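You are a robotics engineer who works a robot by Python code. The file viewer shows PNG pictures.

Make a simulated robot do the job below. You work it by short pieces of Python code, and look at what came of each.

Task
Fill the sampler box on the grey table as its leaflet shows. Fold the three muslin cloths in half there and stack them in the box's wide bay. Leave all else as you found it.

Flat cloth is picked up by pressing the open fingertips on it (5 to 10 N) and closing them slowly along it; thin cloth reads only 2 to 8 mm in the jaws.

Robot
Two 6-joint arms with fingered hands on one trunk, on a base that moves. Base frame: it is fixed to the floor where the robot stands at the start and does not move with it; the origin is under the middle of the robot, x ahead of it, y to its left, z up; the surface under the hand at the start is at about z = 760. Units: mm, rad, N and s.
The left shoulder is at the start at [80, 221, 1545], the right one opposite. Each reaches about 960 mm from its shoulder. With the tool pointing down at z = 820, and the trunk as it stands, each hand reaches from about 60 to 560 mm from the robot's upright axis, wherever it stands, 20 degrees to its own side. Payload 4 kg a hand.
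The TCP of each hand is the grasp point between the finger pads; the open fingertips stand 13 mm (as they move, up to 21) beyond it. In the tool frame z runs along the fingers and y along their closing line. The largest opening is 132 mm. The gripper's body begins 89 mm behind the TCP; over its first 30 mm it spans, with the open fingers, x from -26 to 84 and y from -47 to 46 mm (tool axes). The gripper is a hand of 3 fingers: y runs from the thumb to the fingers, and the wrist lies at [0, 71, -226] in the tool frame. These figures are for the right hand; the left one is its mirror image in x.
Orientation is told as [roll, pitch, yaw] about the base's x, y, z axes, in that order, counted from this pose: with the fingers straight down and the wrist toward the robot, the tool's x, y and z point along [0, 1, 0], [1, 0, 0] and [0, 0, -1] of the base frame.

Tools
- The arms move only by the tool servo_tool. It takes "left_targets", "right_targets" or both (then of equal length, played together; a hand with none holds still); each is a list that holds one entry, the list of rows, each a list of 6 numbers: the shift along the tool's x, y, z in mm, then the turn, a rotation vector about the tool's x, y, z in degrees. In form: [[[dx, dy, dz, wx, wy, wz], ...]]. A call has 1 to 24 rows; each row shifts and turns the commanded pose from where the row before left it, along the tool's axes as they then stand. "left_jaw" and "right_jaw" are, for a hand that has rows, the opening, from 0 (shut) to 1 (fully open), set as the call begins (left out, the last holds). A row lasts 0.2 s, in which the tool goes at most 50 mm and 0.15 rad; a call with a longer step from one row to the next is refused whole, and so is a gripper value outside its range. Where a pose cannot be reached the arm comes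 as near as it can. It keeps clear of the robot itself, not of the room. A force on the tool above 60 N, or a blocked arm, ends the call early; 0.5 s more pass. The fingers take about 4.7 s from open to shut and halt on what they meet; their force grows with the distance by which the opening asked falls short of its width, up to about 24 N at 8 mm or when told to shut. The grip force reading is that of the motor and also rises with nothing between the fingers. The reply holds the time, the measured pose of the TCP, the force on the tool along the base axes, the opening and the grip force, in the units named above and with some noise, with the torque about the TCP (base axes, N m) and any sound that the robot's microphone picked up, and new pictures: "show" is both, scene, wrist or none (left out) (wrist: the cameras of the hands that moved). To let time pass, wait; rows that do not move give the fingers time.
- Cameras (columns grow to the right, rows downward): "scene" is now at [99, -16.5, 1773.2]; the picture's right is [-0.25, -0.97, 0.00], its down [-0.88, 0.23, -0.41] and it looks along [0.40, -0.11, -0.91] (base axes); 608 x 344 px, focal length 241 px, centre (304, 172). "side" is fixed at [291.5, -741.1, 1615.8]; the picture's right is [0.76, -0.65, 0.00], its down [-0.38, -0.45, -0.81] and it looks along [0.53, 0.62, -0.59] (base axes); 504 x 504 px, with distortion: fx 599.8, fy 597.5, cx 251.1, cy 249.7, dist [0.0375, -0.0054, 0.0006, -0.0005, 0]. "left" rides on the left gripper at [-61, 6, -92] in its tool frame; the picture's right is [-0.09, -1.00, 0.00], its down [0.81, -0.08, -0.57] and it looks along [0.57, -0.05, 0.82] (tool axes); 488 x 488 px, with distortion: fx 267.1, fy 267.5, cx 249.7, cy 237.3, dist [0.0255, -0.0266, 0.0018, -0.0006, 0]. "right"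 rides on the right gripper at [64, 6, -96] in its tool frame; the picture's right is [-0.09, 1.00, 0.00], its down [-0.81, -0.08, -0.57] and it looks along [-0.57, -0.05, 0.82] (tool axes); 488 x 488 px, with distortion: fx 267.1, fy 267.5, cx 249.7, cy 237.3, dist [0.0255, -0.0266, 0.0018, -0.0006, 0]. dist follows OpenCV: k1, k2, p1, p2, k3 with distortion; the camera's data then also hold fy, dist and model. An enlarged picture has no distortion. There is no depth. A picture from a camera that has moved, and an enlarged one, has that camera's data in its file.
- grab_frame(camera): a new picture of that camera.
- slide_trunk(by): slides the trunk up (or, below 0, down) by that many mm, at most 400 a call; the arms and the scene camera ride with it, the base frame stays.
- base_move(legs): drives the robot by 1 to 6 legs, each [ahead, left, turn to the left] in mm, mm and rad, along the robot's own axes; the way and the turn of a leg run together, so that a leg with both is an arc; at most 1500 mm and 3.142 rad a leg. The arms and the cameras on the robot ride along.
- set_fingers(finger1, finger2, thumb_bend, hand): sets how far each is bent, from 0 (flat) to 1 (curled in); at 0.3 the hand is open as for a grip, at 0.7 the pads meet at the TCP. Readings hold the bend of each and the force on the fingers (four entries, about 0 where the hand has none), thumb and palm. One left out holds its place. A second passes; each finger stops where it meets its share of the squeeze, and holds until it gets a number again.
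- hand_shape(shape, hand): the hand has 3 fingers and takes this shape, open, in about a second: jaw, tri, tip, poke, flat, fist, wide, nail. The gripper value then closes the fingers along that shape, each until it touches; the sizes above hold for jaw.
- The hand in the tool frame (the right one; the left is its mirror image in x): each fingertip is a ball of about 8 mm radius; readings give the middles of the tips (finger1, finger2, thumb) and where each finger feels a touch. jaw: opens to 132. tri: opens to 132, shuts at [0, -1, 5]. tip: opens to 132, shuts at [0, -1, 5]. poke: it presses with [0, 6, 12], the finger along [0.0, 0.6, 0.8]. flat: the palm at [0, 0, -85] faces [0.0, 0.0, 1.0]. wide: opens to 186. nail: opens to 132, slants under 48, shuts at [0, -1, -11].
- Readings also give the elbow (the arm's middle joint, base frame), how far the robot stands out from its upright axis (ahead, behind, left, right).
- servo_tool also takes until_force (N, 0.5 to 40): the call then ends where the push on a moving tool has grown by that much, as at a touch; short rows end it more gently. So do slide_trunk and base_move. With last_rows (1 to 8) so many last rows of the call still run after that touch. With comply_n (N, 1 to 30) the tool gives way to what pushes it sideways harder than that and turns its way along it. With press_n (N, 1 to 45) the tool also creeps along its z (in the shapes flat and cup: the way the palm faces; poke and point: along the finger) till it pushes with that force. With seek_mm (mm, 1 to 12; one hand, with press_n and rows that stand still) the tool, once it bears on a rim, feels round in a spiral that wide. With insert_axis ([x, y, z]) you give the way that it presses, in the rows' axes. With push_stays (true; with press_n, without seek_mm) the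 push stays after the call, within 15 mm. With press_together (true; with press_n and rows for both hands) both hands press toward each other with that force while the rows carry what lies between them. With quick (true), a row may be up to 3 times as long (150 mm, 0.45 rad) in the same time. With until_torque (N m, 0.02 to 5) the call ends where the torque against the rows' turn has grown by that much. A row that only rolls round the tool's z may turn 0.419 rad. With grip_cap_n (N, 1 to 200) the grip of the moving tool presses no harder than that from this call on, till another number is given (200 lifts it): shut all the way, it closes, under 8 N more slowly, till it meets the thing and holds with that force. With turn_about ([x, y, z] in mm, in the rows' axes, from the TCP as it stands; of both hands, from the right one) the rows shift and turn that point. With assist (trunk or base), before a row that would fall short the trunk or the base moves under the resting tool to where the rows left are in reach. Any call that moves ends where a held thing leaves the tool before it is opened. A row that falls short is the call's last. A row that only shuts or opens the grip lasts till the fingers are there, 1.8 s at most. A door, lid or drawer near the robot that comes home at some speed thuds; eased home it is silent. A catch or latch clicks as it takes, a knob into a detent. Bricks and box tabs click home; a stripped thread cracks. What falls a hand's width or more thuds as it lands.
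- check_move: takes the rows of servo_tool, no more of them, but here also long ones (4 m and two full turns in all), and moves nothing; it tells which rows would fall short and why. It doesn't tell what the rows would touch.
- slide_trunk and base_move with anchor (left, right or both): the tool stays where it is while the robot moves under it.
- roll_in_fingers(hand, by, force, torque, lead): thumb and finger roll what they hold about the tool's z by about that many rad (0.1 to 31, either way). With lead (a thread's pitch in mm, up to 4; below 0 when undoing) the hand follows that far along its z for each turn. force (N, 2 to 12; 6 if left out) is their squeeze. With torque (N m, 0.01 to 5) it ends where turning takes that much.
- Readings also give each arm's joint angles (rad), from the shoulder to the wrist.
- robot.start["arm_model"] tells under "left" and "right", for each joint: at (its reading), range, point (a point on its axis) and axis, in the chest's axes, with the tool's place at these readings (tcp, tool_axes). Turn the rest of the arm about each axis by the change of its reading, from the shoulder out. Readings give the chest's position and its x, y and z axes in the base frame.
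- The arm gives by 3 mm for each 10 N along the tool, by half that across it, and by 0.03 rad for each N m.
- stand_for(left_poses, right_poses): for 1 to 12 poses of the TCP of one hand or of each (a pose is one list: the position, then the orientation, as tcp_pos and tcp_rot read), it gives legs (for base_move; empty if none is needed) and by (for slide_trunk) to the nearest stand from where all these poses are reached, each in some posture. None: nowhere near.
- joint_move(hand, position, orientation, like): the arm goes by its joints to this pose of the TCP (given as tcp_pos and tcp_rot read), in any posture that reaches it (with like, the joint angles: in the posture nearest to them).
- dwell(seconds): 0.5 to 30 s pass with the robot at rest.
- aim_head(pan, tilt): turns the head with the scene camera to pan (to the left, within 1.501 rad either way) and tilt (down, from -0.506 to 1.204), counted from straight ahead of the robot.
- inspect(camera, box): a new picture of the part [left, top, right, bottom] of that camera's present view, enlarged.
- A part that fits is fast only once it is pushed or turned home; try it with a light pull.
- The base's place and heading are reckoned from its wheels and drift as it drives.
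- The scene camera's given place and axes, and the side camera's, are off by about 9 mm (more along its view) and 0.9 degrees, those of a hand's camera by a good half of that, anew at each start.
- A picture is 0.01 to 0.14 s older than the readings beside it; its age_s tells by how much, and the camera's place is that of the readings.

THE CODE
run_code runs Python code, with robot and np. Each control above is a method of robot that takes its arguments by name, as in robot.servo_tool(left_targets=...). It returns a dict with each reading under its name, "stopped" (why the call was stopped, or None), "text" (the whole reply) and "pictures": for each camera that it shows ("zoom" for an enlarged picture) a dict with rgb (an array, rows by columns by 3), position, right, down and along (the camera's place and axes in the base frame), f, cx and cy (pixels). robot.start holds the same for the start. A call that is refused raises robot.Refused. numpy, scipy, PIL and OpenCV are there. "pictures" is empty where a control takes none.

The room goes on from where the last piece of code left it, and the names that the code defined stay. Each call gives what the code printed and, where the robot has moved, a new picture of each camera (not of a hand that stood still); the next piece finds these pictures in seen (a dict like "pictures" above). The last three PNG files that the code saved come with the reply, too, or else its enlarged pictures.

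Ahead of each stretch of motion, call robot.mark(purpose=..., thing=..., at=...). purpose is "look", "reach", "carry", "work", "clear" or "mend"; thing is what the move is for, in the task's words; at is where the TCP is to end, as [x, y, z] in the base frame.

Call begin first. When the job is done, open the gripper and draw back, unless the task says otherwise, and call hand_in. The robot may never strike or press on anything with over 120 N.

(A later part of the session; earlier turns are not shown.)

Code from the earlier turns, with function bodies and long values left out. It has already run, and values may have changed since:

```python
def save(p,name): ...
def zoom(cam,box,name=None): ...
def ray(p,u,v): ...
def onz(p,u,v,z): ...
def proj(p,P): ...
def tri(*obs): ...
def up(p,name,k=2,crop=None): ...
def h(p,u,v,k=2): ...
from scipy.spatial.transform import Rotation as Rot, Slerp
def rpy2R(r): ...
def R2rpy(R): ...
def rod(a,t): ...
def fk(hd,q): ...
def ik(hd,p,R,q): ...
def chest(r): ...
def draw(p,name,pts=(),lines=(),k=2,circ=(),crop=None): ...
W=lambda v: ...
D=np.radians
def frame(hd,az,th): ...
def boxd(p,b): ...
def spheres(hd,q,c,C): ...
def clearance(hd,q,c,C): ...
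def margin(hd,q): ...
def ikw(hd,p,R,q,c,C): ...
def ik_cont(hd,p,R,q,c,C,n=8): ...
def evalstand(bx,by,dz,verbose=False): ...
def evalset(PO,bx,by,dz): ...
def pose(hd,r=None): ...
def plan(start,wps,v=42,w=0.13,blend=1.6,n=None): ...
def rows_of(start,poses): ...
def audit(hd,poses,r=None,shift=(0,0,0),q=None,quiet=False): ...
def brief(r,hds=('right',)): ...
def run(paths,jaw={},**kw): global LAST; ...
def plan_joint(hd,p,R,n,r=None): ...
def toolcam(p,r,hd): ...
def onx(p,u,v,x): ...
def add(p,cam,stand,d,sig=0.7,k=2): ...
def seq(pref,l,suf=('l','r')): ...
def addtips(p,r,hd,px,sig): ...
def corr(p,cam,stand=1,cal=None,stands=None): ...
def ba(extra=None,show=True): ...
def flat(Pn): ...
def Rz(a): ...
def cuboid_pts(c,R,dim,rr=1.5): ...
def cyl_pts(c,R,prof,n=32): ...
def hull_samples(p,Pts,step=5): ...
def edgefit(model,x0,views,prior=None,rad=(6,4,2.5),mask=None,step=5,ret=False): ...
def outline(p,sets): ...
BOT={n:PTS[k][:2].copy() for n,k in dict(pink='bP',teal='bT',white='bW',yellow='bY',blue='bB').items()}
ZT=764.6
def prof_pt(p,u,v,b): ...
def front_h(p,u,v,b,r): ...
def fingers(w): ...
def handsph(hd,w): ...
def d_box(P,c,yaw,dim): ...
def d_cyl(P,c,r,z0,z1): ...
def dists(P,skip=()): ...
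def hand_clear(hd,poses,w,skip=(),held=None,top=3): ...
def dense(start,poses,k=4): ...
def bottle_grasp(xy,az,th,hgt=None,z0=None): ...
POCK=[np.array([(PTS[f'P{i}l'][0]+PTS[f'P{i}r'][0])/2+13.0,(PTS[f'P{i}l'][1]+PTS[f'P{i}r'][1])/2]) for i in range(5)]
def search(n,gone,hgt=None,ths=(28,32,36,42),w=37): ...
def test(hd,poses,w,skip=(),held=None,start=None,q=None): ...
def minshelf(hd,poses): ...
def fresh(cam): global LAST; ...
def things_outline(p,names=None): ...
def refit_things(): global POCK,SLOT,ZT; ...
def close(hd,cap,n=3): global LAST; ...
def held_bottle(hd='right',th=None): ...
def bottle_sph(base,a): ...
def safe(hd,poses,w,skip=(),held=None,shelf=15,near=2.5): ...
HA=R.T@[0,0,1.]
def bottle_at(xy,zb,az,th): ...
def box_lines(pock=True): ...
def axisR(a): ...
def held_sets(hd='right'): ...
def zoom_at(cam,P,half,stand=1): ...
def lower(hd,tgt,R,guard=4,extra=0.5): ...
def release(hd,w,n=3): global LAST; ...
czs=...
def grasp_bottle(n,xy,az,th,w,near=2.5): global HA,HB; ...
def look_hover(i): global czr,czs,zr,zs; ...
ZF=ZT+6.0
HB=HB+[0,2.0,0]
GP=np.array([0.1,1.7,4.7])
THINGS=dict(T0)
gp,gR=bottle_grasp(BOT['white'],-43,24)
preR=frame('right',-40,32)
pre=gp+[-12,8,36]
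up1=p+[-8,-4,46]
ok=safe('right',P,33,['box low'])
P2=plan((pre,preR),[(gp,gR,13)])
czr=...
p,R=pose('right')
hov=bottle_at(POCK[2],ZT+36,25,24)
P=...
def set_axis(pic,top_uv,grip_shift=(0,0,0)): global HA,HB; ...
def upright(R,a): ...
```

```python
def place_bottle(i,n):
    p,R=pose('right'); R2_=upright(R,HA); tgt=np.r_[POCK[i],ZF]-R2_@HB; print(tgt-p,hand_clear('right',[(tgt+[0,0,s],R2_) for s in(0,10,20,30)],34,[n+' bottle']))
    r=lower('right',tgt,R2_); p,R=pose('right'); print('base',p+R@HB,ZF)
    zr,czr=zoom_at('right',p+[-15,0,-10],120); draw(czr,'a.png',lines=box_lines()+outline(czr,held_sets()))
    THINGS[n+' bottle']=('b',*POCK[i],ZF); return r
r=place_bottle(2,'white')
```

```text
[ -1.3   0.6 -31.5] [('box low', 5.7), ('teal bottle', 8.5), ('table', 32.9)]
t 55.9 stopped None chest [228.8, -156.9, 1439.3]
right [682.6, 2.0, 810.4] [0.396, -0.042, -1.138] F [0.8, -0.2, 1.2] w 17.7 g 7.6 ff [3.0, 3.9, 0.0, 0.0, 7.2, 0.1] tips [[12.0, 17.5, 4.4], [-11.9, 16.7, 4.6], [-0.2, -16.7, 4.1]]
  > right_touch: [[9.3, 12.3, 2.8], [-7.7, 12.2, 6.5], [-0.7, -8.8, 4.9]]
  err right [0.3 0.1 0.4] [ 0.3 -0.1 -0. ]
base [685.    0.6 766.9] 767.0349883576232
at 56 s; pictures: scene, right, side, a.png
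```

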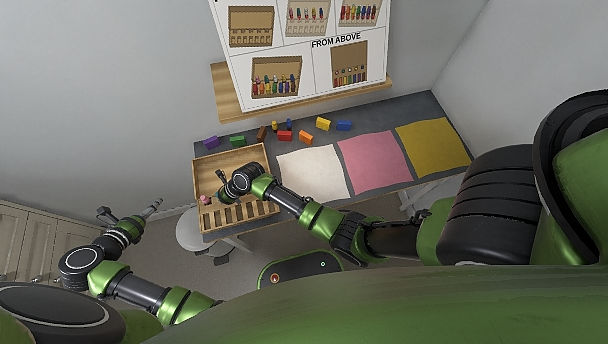

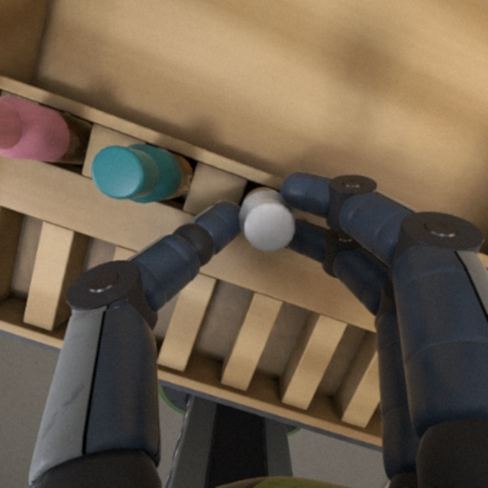

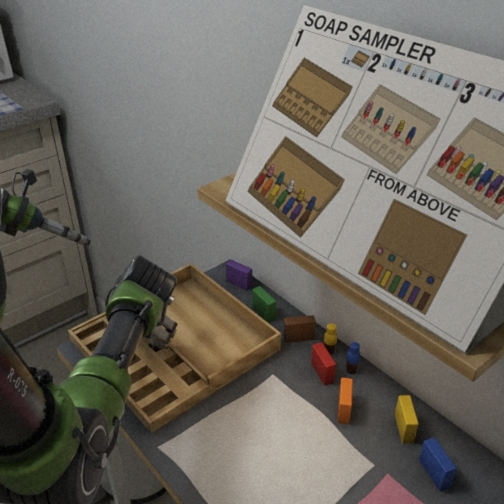

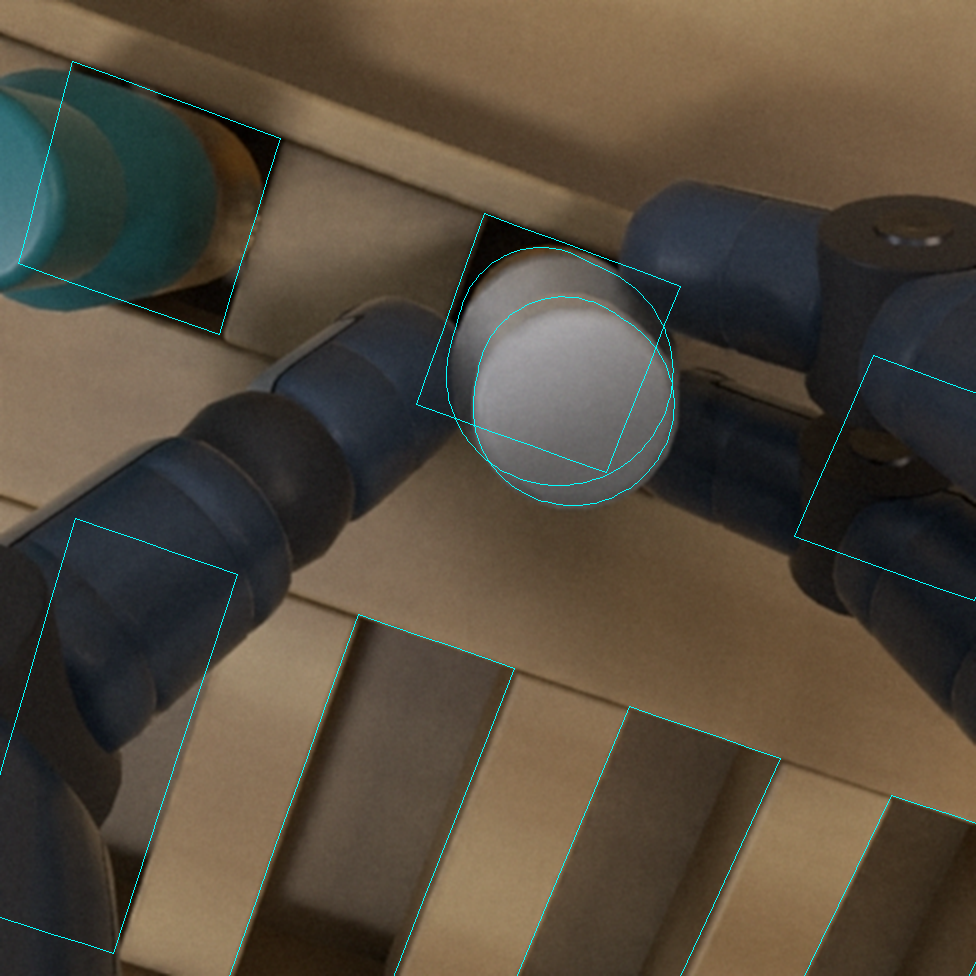

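```python
gp,gR=bottle_grasp(BOT['blue'],2,33); preR=frame('right',2,41); pre=gp+[-22,0,38]
p,R=pose('right'); up1=p+[-5,-3,46]
P=plan((p,R),[(up1,R,18),((830,-225,868),frame('right',6,42)),(pre,preR,24)])
ok=safe('right',P,34,['box low'])
P2=plan((pre,preR),[(gp,gR,13)]); print(hand_clear('right',dense((pre,preR),P2),34))
if ok:
    robot.mark(purpose='clear',thing='white bottle',at=up1.round().tolist())
    release('right',34)
    robot.mark(purpose='reach',thing='blue bottle',at=gp.round().tolist())
    r=run({'right':P})
    p,R=pose('right'); zr,czr=zoom_at('right',np.r_[BOT['blue'],ZT+50],140); draw(czr,'a.png',lines=things_outline(czr))
```

```text
right rows 15 ikerr 0.0 margin (np.float64(0.85), 5, 3) {'shelf': 34, 'leaf': 65, 'wall': 58, 'wallR': 553} q_end [-0.07, 0.25, 1.21, 0.88, -0.95, 0.99]
   step 41.4 4.1 [('white bottle', 4.8), ('teal bottle', 8.5), ('blue bottle', 15.6), ('red soap', 17.1)]
   SAFE
[('blue bottle', 4.0), ('red soap', 6.9), ('yellow bottle', 6.9)]
t 57.4 stopped None chest [228.8, -156.9, 1439.3]
right [682.2, 1.7, 810.4] [0.394, -0.042, -1.138] F [1.0, -0.1, 1.2] w 33.8 g 0.0 ff [0.0, 0.0, 0.0, 0.0, 0.0, 0.1] tips [[11.7, 24.6, 5.5], [-11.9, 24.8, 5.4], [0.3, -25.5, 4.5]]
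t 61.0 stopped None chest [229.3, -157.7, 1439.3]
right [914.1, -271.0, 841.1] [0.719, -0.003, -1.532] F [1.8, -0.6, 1.2] w 33.8 g 0.1 ff [0.1, 0.1, 0.0, 0.1, 0.0, 0.0] tips [[11.7, 24.6, 5.5], [-11.9, 24.8, 5.4], [0.3, -25.5, 4.5]]
  err right [ 0.5 -0.1  0.7] [-0.2 -0.2  0.2]
at 61 s; pictures: scene, right, side, a.png
```

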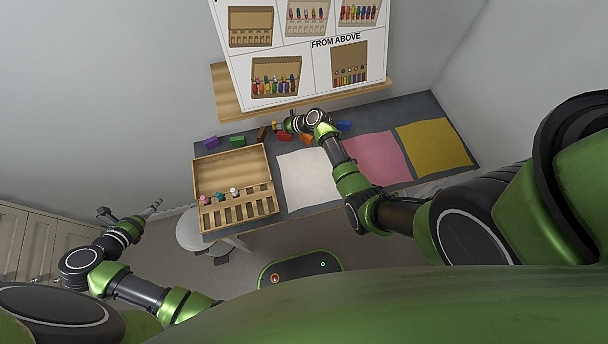

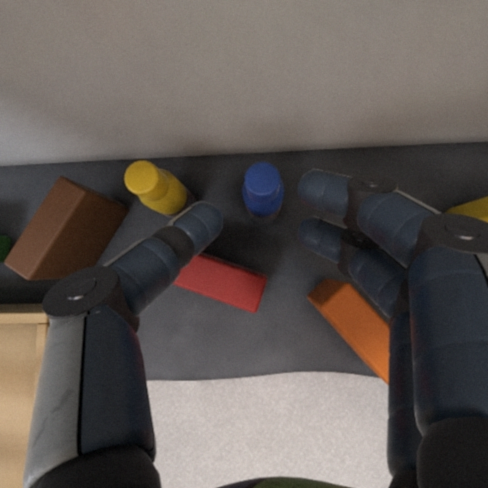

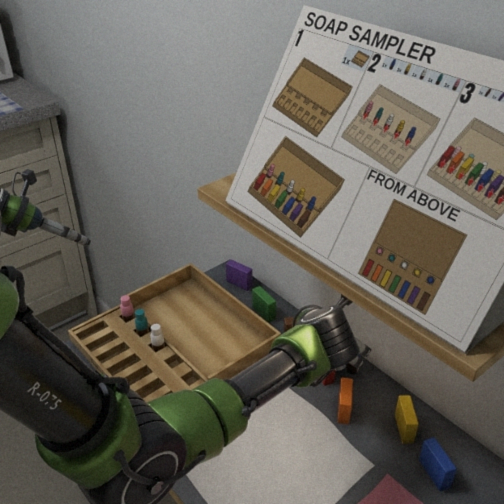

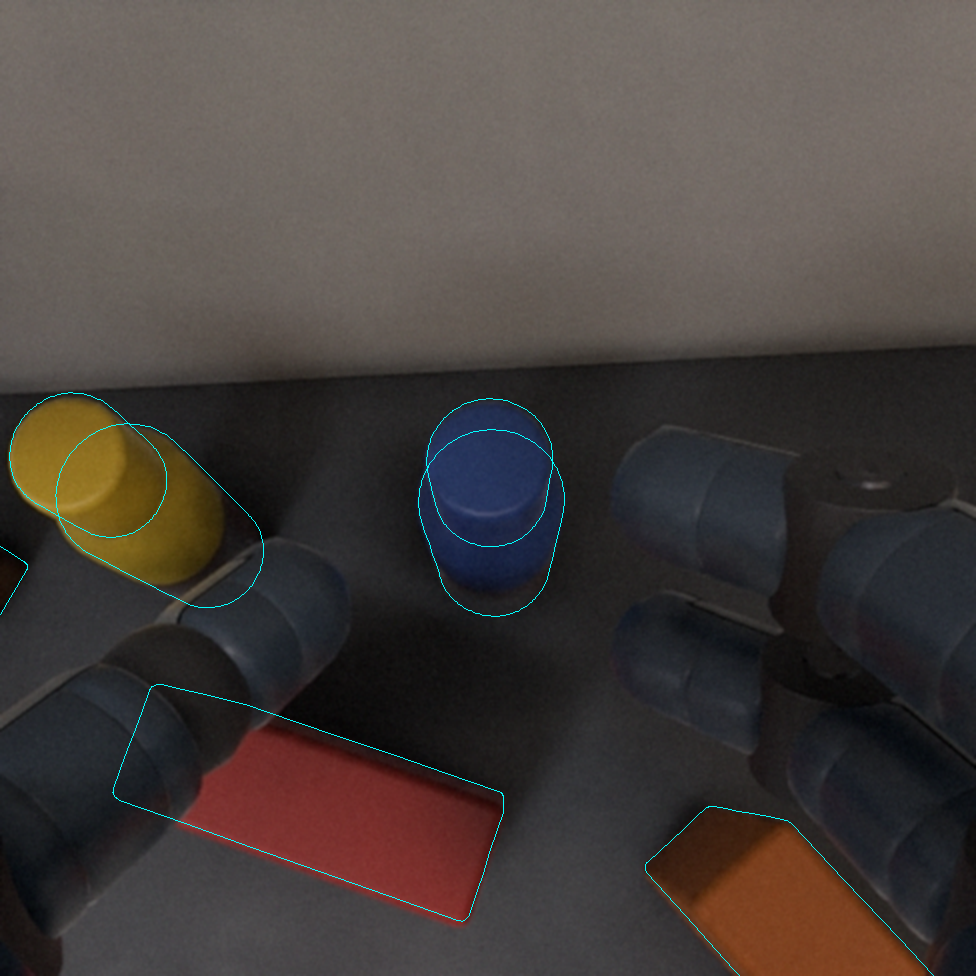

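```python
grasp_bottle('blue',BOT['blue']+[-0.5,0],2,33,33.8)
for az in(-15,-5,5):
    t=bottle_at(POCK[4],ZF,az,33); print(az,hand_clear('right',[t],34,['blue bottle']))
p,R=pose('right'); hov=bottle_at(POCK[4],ZT+36,-5,33)
P=plan((p,R),[(p+[-2,0,30],frame('right',2,38),16),(p+[-7,0,66],frame('right',2,46),20),(p+[-100,20,74],frame('right',0,44),35),(hov[0]+[8,-30,28],frame('right',-4,35)),(hov[0],hov[1],20)])
if safe('right',P,22,['blue bottle','table'],bottle_sph(HB,HA)):
    robot.mark(purpose='carry',thing='blue bottle',at=(hov[0]-[0,0,30]).round().tolist())
    r=run({'right':P}); look_hover(4)
```

```text
right rows 5 ikerr 0.0 margin (np.float64(0.85), 3, 4) {'shelf': 42, 'leaf': 73, 'wall': 19, 'wallR': 553} q_end [-0.07, 0.43, 0.88, 0.89, -0.95, 0.98]
   step 13.0 2.4 [('blue bottle', 3.8), ('red soap', 6.6), ('yellow bottle', 7.2), ('orange soap', 13.7)]
   SAFE
t 62.5 stopped None chest [229.6, -157.7, 1439.3]
right [934.9, -270.5, 802.6] [0.573, 0.0, -1.536] F [1.1, -0.6, 1.7] w 33.8 g 0.1 ff [0.0, 0.0, 0.0, 0.1, 0.1, 0.0] tips [[11.7, 24.6, 5.5], [-11.9, 24.8, 5.4], [0.3, -25.5, 4.5]]
  err right [-0.2  0.4  0.2] [-0.   0.2 -0. ]
t 64.1 stopped None chest [229.7, -157.7, 1439.2]
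right [934.9, -270.4, 802.6] [0.573, 0.0, -1.536] F [1.0, -0.3, 1.5] w 17.9 g 8.4 ff [3.6, 3.6, 0.0, 0.1, 7.4, 0.0] tips [[12.1, 18.1, 5.2], [-12.2, 16.6, 5.5], [-0.5, -16.3, 4.3]]
  > right_touch: [[8.3, 13.3, 2.9], [-8.4, 12.3, 6.7], [0.2, -10.1, 4.5]]
HB [-20.2   2.2  36.5]
-15 [('box low', 1.1), ('box R', 5.7), ('table', 28.3)]
-5 [('box low', 1.1), ('box R', 4.0), ('table', 28.3)]
5 [('box low', 1.1), ('box R', 3.9), ('table', 28.3)]
right rows 15 ikerr 0.0 margin (np.float64(0.75), 3, 11) {'shelf': 24, 'leaf': 56, 'wall': 21, 'wallR': 527} q_end [-0.71, -0.14, 1.72, 0.23, -0.73, 2.05]
   step 40.7 4.0 [('box low', 5.8), ('red soap', 7.9), ('yellow bottle', 10.5), ('box R', 11.2)]
   SAFE
t 67.6 stopped None chest [228.4, -157.4, 1439.3]
right [682.0, -104.7, 838.3] [0.576, 0.002, -1.658] F [1.5, -1.3, 0.4] w 17.3 g 7.9 ff [3.4, 3.0, 0.1, 0.0, 6.9, 0.1] tips [[12.3, 17.1, 4.4], [-11.9, 16.2, 4.9], [-0.7, -17.0, 4.3]]
  > right_touch: [[8.9, 12.2, 3.2], [-7.8, 11.4, 6.6], [-0.1, -9.8, 4.0]]
  err right [-0.4  0.6 -0.3] [ 0.1 -0.   0. ]
base-pocket [-0.4  0.6]
at 68 s; pictures: scene, right, side, a.png, b.png
```

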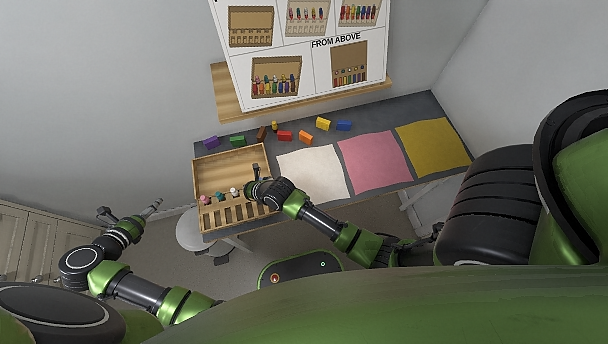

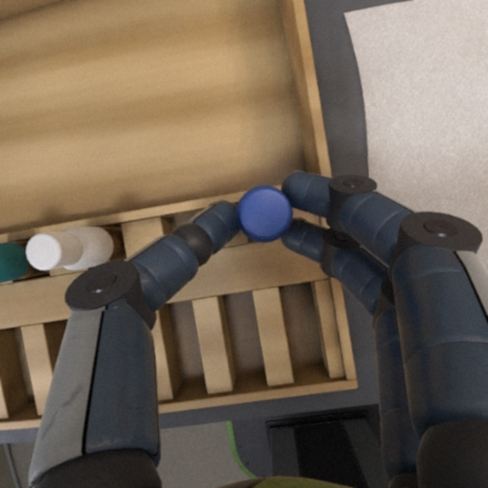

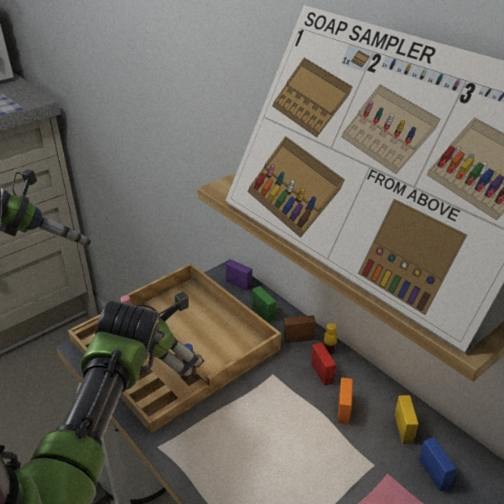

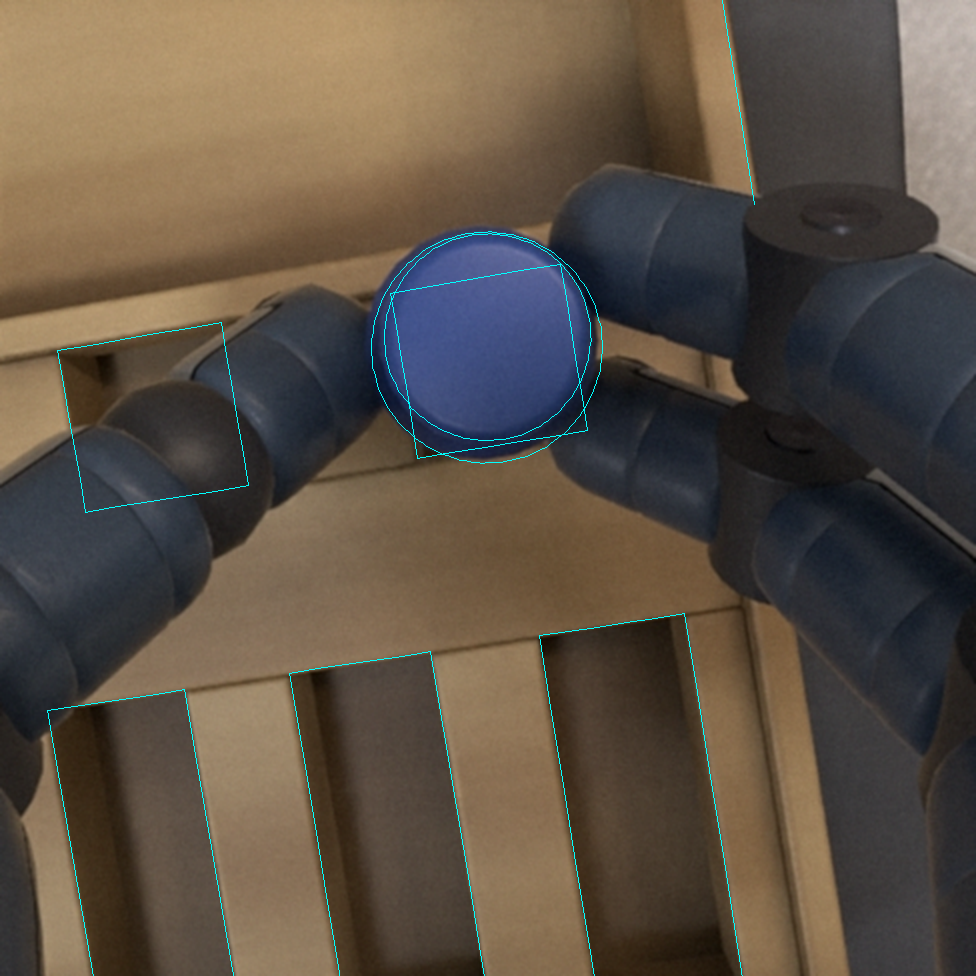

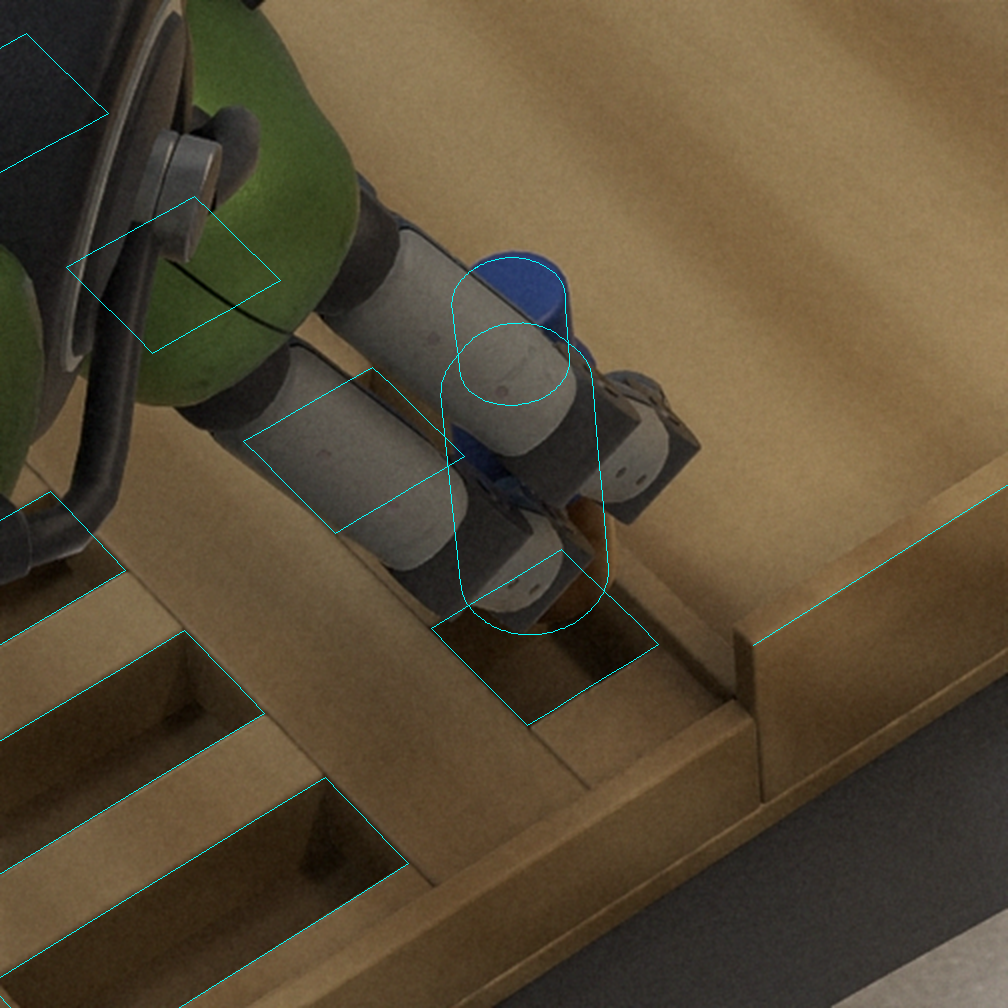

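```python
p,R=pose('right'); set_axis(czr,(486,337),R.T@[0.6,0.3,0])
r=place_bottle(4,'blue')
```

```text
axis in base [-0.025, -0.011, 1.0]
[ -0.   -0.8 -29.6] [('box low', 1.6), ('box R', 3.9), ('table', 28.8)]
t 69.8 stopped None chest [228.5, -157.3, 1439.2]
right [682.9, -106.0, 808.6] [0.553, -0.014, -1.658] F [1.3, -0.5, 0.6] w 17.3 g 7.9 ff [3.5, 3.0, 0.1, 0.0, 6.8, 0.0] tips [[12.3, 17.1, 4.4], [-11.9, 16.2, 4.9], [-0.7, -17.0, 4.3]]
  > right_touch: [[8.3, 12.7, 2.9], [-8.2, 11.7, 7.2], [0.7, -9.9, 3.5]]
  err right [ 0.9 -0.5  0.4] [-0.2 -0.1 -0. ]
base [ 686.1 -108.3  767. ] 767.0349883576232
at 70 s; pictures: scene, right, side, a.png
```

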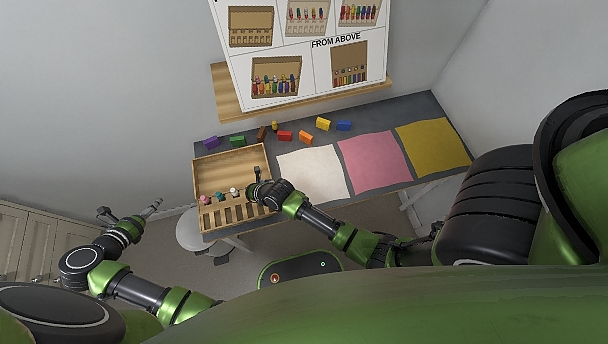

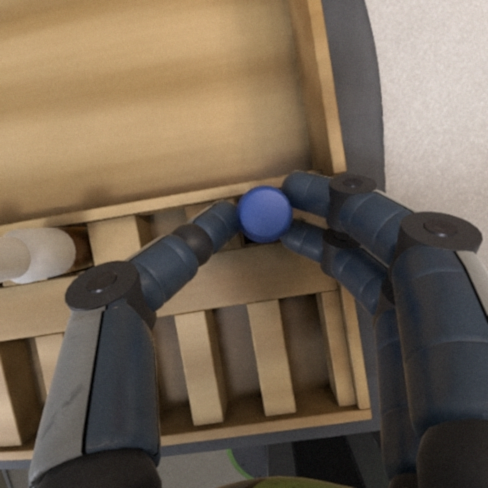

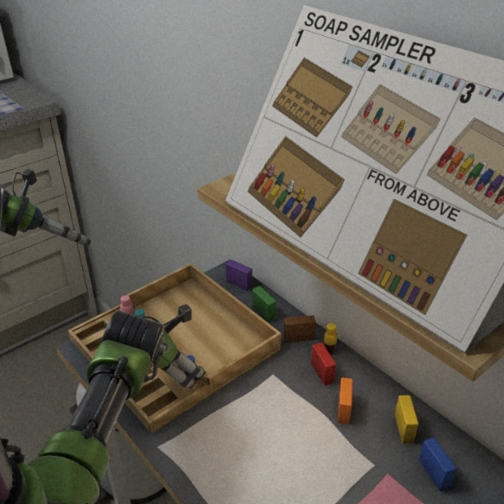

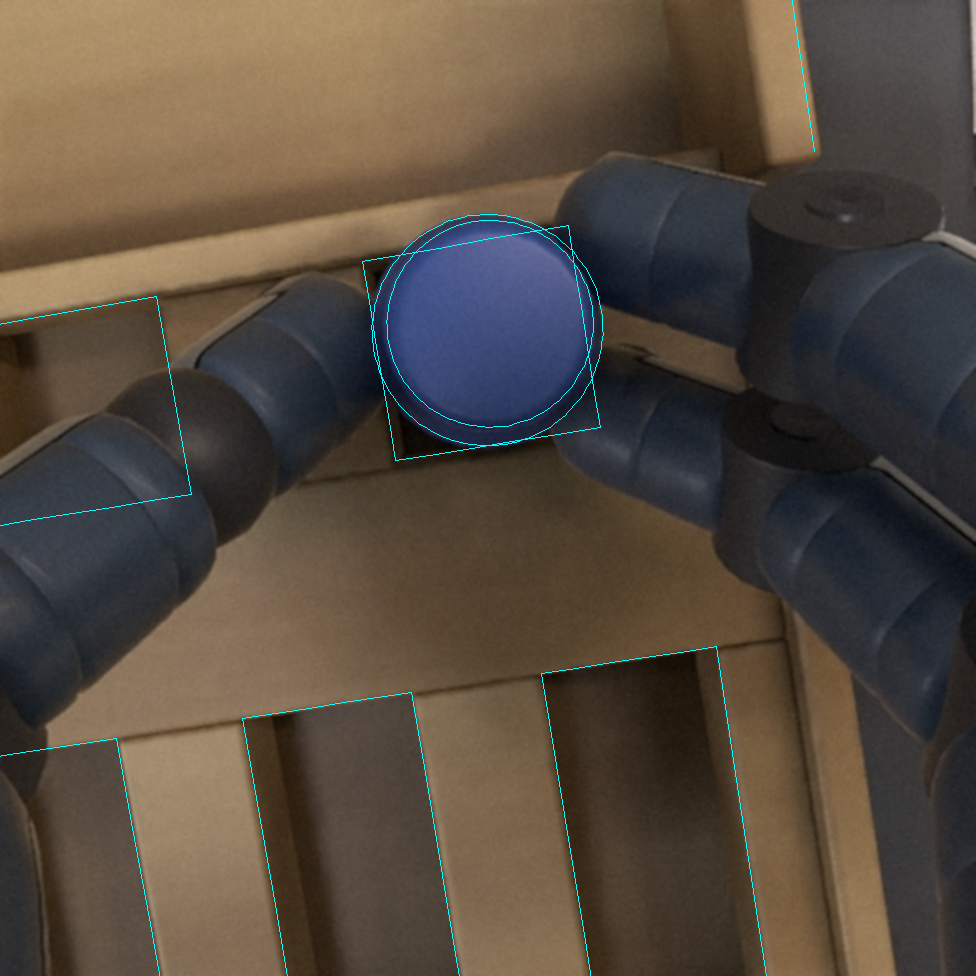

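```python
gp,gR=bottle_grasp(BOT['yellow'],17,38); preR=frame('right',15,45); pre=gp+[-23,-7,37]
p,R=pose('right'); up1=p+[-3,0,46]
P=plan((p,R),[(up1,R,18),((820,-190,866),frame('right',8,44)),(pre,preR,24)])
ok=safe('right',P,34,['box low'])
P2=plan((pre,preR),[(gp,gR,13)]); print(hand_clear('right',dense((pre,preR),P2),34)); audit('right',P+P2)
if ok:
    robot.mark(purpose='clear',thing='blue bottle',at=up1.round().tolist())
    release('right',34)
    robot.mark(purpose='reach',thing='yellow bottle',at=gp.round().tolist())
    r=run({'right':P})
    p,R=pose('right'); zr,czr=zoom_at('right',np.r_[BOT['yellow'],ZT+50],140); draw(czr,'a.png',lines=things_outline(czr))
```

```text
right rows 13 ikerr 0.0 margin (np.float64(0.81), 3, 3) {'shelf': 44, 'leaf': 74, 'wall': 61, 'wallR': 537} q_end [-0.11, 0.31, 1.09, 1.0, -1.02, 0.73]
   step 40.0 4.4 [('box R', 3.9), ('blue bottle', 5.2), ('red soap', 8.9), ('yellow bottle', 16.8)]
   SAFE
[('yellow bottle', 3.9), ('brown soap', 6.2), ('wall', 11.8)]
right rows 18 ikerr 0.0 margin (np.float64(0.65), 3, 17) {'shelf': 38, 'leaf': 66, 'wall': 23, 'wallR': 537} q_end [-0.12, 0.52, 0.69, 1.02, -1.0, 0.65]
t 71.3 stopped None chest [228.5, -157.3, 1439.3]
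right [682.6, -105.9, 808.6] [0.552, -0.014, -1.658] F [1.3, -0.6, 1.3] w 33.6 g 0.0 ff [0.0, 0.0, 0.1, 0.0, 0.1, 0.0] tips [[11.8, 24.6, 4.6], [-12.0, 25.3, 4.9], [-0.1, -26.5, 4.6]]
t 74.5 stopped None chest [229.4, -157.7, 1439.3]
right [916.2, -217.9, 837.9] [0.787, -0.002, -1.309] F [1.0, -0.6, 0.7] w 33.6 g 0.0 ff [0.0, 0.0, 0.0, 0.0, 0.1, 0.0] tips [[11.8, 24.6, 4.6], [-12.0, 25.3, 4.9], [-0.1, -26.5, 4.6]]
  err right [-0.  -0.8 -0.4] [-0.1 -0.1 -0. ]
at 74 s; pictures: scene, right, side, a.png
```

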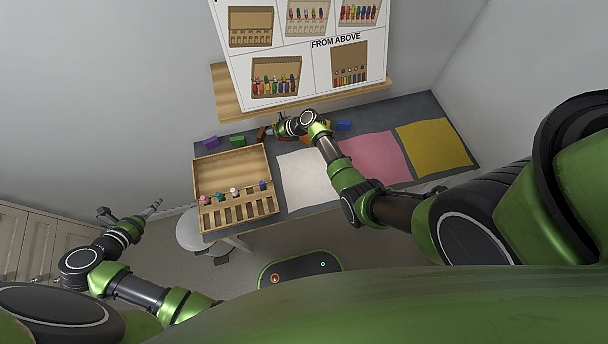

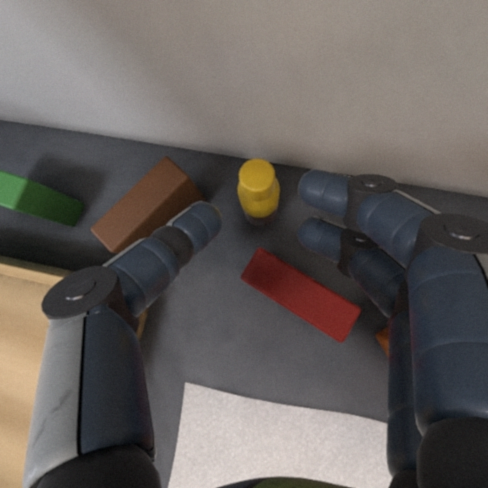

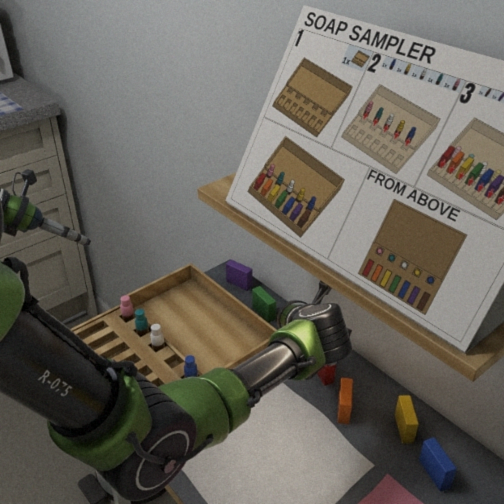

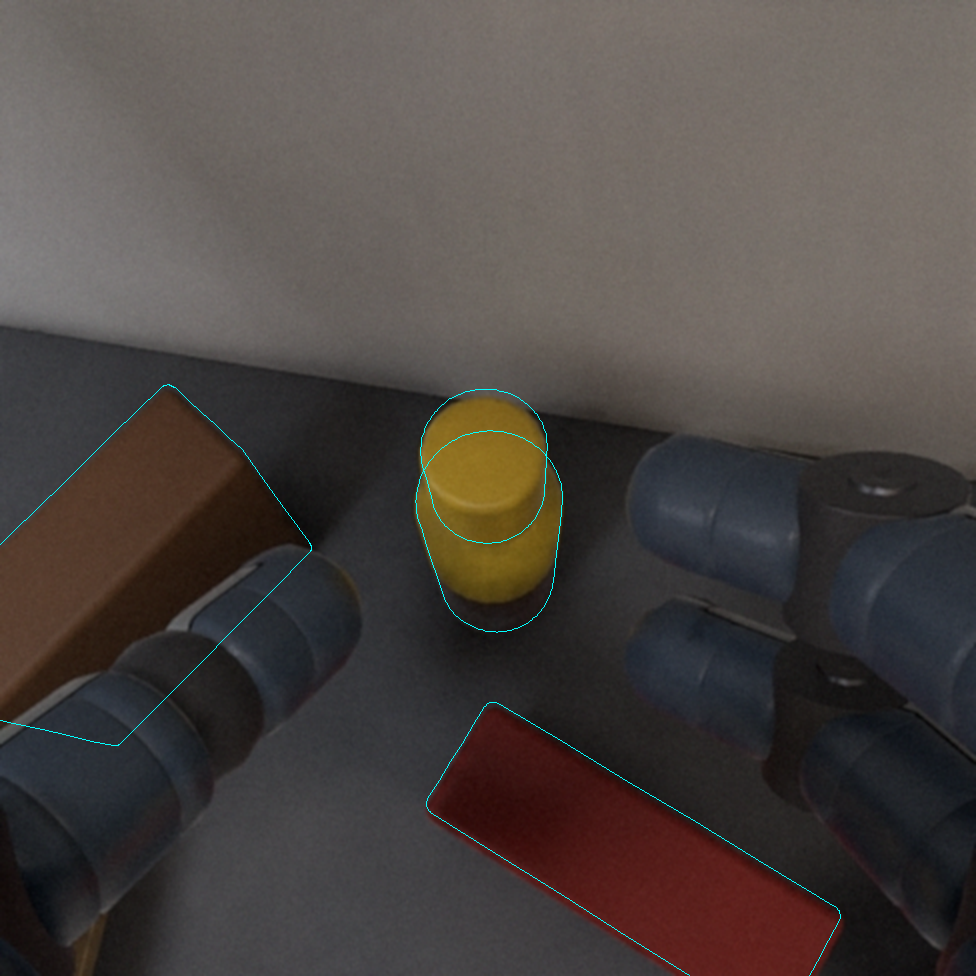

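```python
def bottle_grasp(xy,az,th,hgt=None,z0=None):
    R=frame('right',az,th); hgt=hgt or 44.8-12*np.sin(D(th)); return np.r_[xy,(z0 or ZT)+hgt]-R@GP,R
grasp_bottle('yellow',BOT['yellow']+[-0.6,-0.1],16,37,33.6)
for az in(66,70,74):
    t=bottle_at(POCK[3],ZF,az,37); print(az,hand_clear('right',[(t[0]+[0,0,s],t[1]) for s in(0,10,20,30)],34,['yellow bottle']))
p,R=pose('right'); hov=bottle_at(POCK[3],ZT+36,72,37)
P=plan((p,R),[(p+[-3,0,30],frame('right',15,42),16),(p+[-9,0,66],frame('right',14,49),20),(p+[-110,25,78],frame('right',20,47),35),(hov[0]+[22,-15,38],frame('right',62,40)),(hov[0]+[2,-2,22],frame('right',71,37.5)),(hov[0],hov[1],18)])
if safe('right',P,22,['yellow bottle','table'],bottle_sph(HB,HA)):
    robot.mark(purpose='carry',thing='yellow bottle',at=(hov[0]-[0,0,30]).round().tolist())
    r=run({'right':P}); look_hover(3)
```

```text
right rows 5 ikerr 0.0 margin (np.float64(0.68), 3, 4) {'shelf': 37, 'leaf': 65, 'wall': 22, 'wallR': 561} q_end [-0.12, 0.51, 0.71, 1.0, -1.0, 0.7]
   step 12.7 2.4 [('yellow bottle', 3.8), ('brown soap', 5.8), ('red soap', 12.4), ('wall', 12.7)]
   SAFE
t 76.0 stopped None chest [229.8, -157.6, 1439.3]
right [938.0, -209.4, 802.5] [0.646, 0.005, -1.295] F [0.8, -0.9, 1.4] w 33.6 g 0.1 ff [0.0, 0.0, 0.1, 0.0, 0.1, 0.0] tips [[11.8, 24.6, 4.6], [-12.0, 25.3, 4.9], [-0.1, -26.5, 4.6]]
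  err right [-0.7  0.7  0.2] [ 0.3  0.1 -0.2]
t 77.5 stopped None chest [229.9, -157.6, 1439.2]
right [938.2, -209.4, 802.4] [0.646, 0.004, -1.295] F [0.9, -1.0, 1.2] w 18.6 g 8.7 ff [3.4, 3.4, 0.0, 0.1, 7.6, 0.1] tips [[12.7, 16.9, 5.6], [-12.2, 15.6, 4.8], [0.2, -16.8, 3.0]]
  > right_touch: [[8.5, 12.1, 3.3], [-9.3, 10.7, 6.5], [-0.4, -11.1, 3.5]]
HB [-22.3   2.7  34.9]
66 [('box low', 0.4), ('blue bottle', 3.9), ('table', 27.6)]
70 [('box low', 0.4), ('blue bottle', 7.4), ('table', 27.6)]
74 [('box low', 0.4), ('blue bottle', 10.3), ('table', 27.6)]
right rows 17 ikerr 0.0 margin (np.float64(0.28), 5, 14) {'shelf': 28, 'leaf': 56, 'wall': 25, 'wallR': 555} q_end [-0.41, 0.16, 1.35, 0.89, -1.72, 0.52]
   step 33.9 7.2 [('box low', 5.8), ('brown soap', 8.3), ('wall', 14.9), ('red soap', 15.4)]
   SAFE
t 81.5 stopped None chest [229.0, -157.2, 1439.3]
right [682.1, -56.1, 838.1] [0.646, 0.002, -0.314] F [-0.5, 0.9, 0.0] w 18.6 g 7.6 ff [3.6, 3.1, 0.1, 0.0, 7.4, 0.1] tips [[12.7, 16.9, 5.6], [-12.2, 15.6, 4.8], [0.0, -16.7, 4.4]]
  > right_touch: [[8.5, 11.8, 2.8], [-7.6, 11.1, 7.6], [-0.3, -11.5, 3.9]]
  err right [ 0.6 -0.3 -0.3] [0.  0.1 0. ]
base-pocket [ 0.5 -0.3]
at 81 s; pictures: scene, right, side, a.png, b.png
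```

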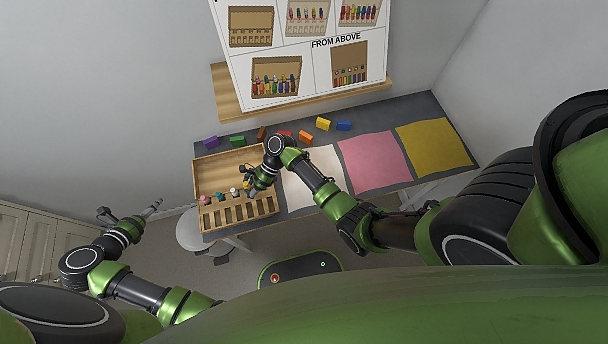

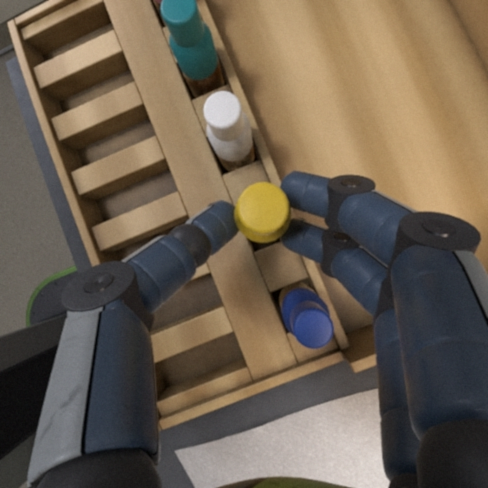

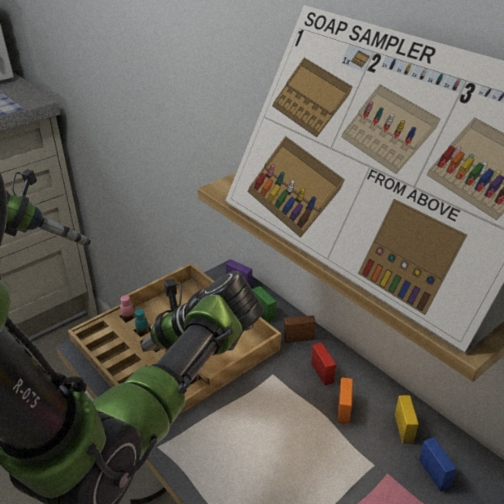

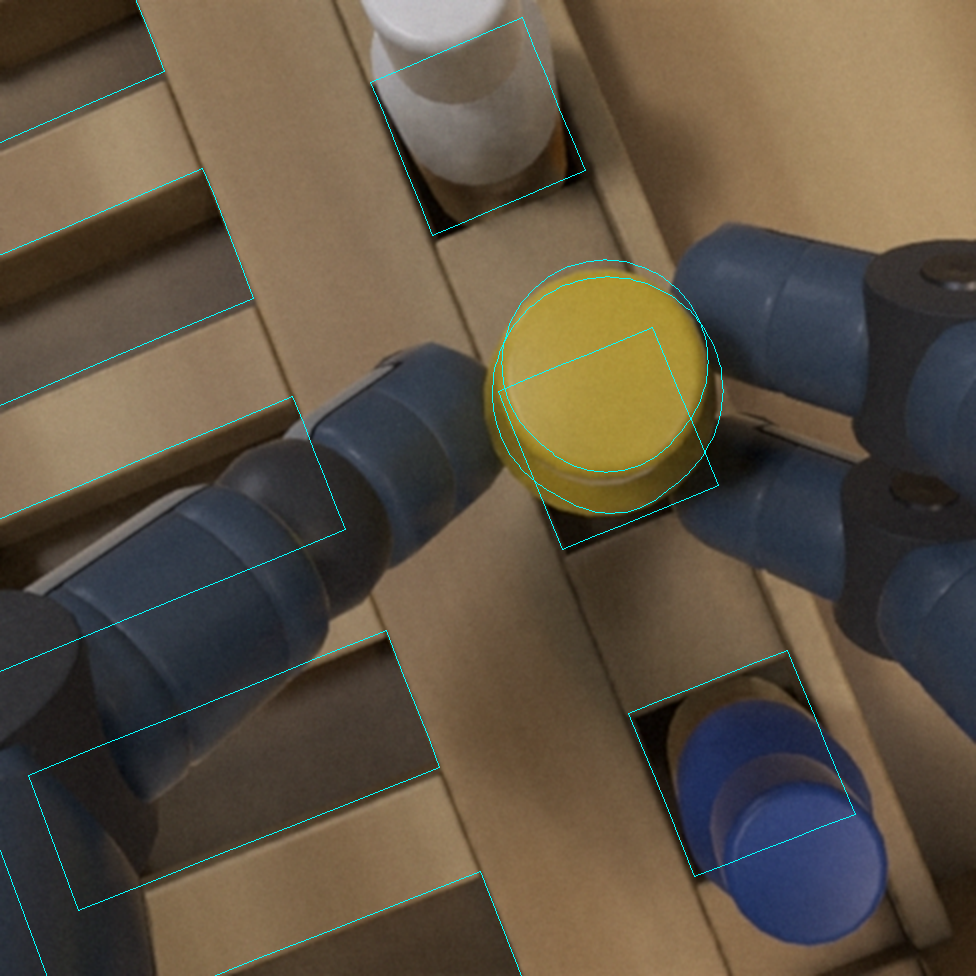

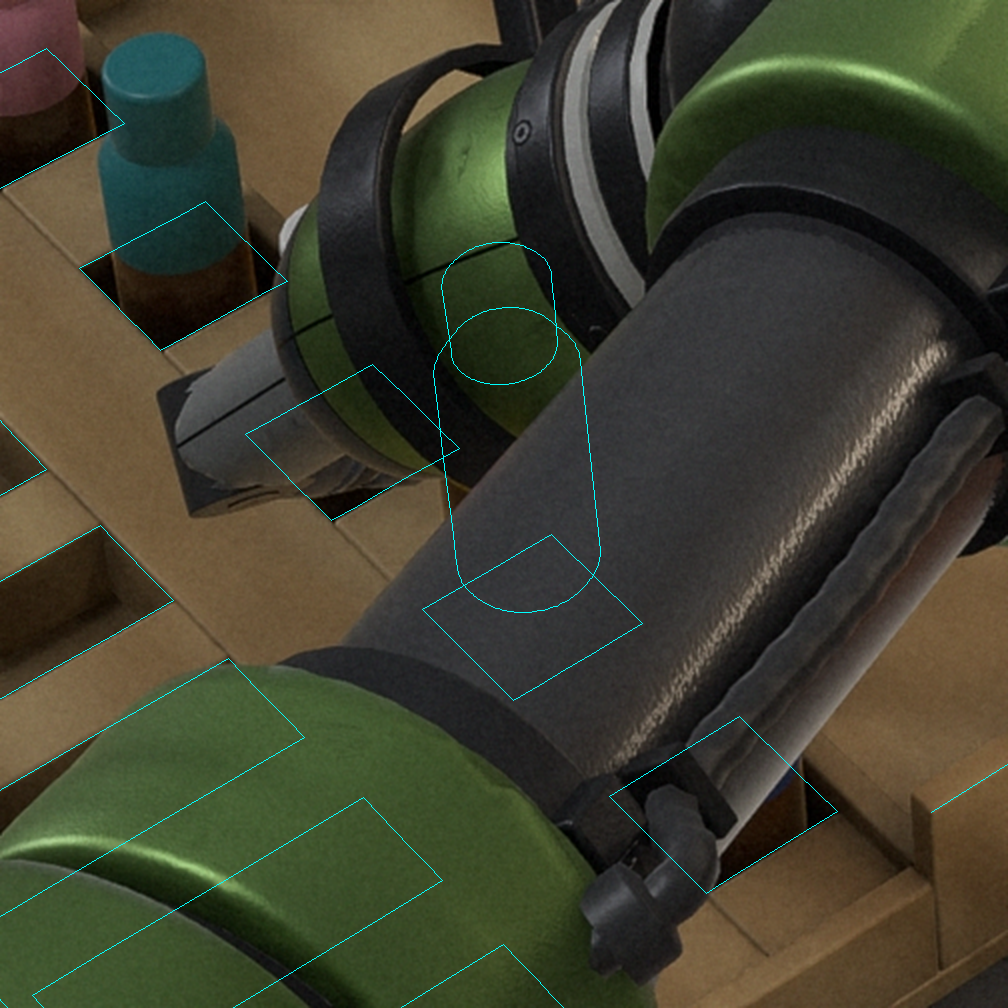

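```python
p,R=pose('right'); set_axis(czr,(600,369),np.array([-0.3,-0.9,-0.2]))
ZF+=0.8; r=place_bottle(3,'yellow'); ZF-=0.8; THINGS['yellow bottle']=('b',*POCK[3],ZF)
```

```text
axis in base [0.013, -0.016, 1.0]
[  0.5   0.4 -28.9] [('box low', 1.7), ('blue bottle', 10.5), ('table', 28.9)]
t 83.5 stopped None chest [229.1, -157.3, 1439.2]
right [681.8, -56.4, 809.3] [0.634, -0.017, -0.314] F [0.1, 0.4, 0.0] w 18.6 g 8.0 ff [3.7, 3.0, 0.0, 0.0, 7.4, 0.0] tips [[12.6, 16.3, 5.5], [-12.2, 15.6, 4.8], [0.2, -18.2, 3.8]]
  > right_touch: [[8.7, 12.2, 3.9], [-7.7, 10.5, 6.7], [-0.5, -11.3, 4.8]]
  err right [-0.8 -0.7  0.6] [-0.1 -0.1 -0. ]
base [684.3 -54.3 767.9] 767.8349883576232
at 83 s; pictures: scene, right, side, a.png
```

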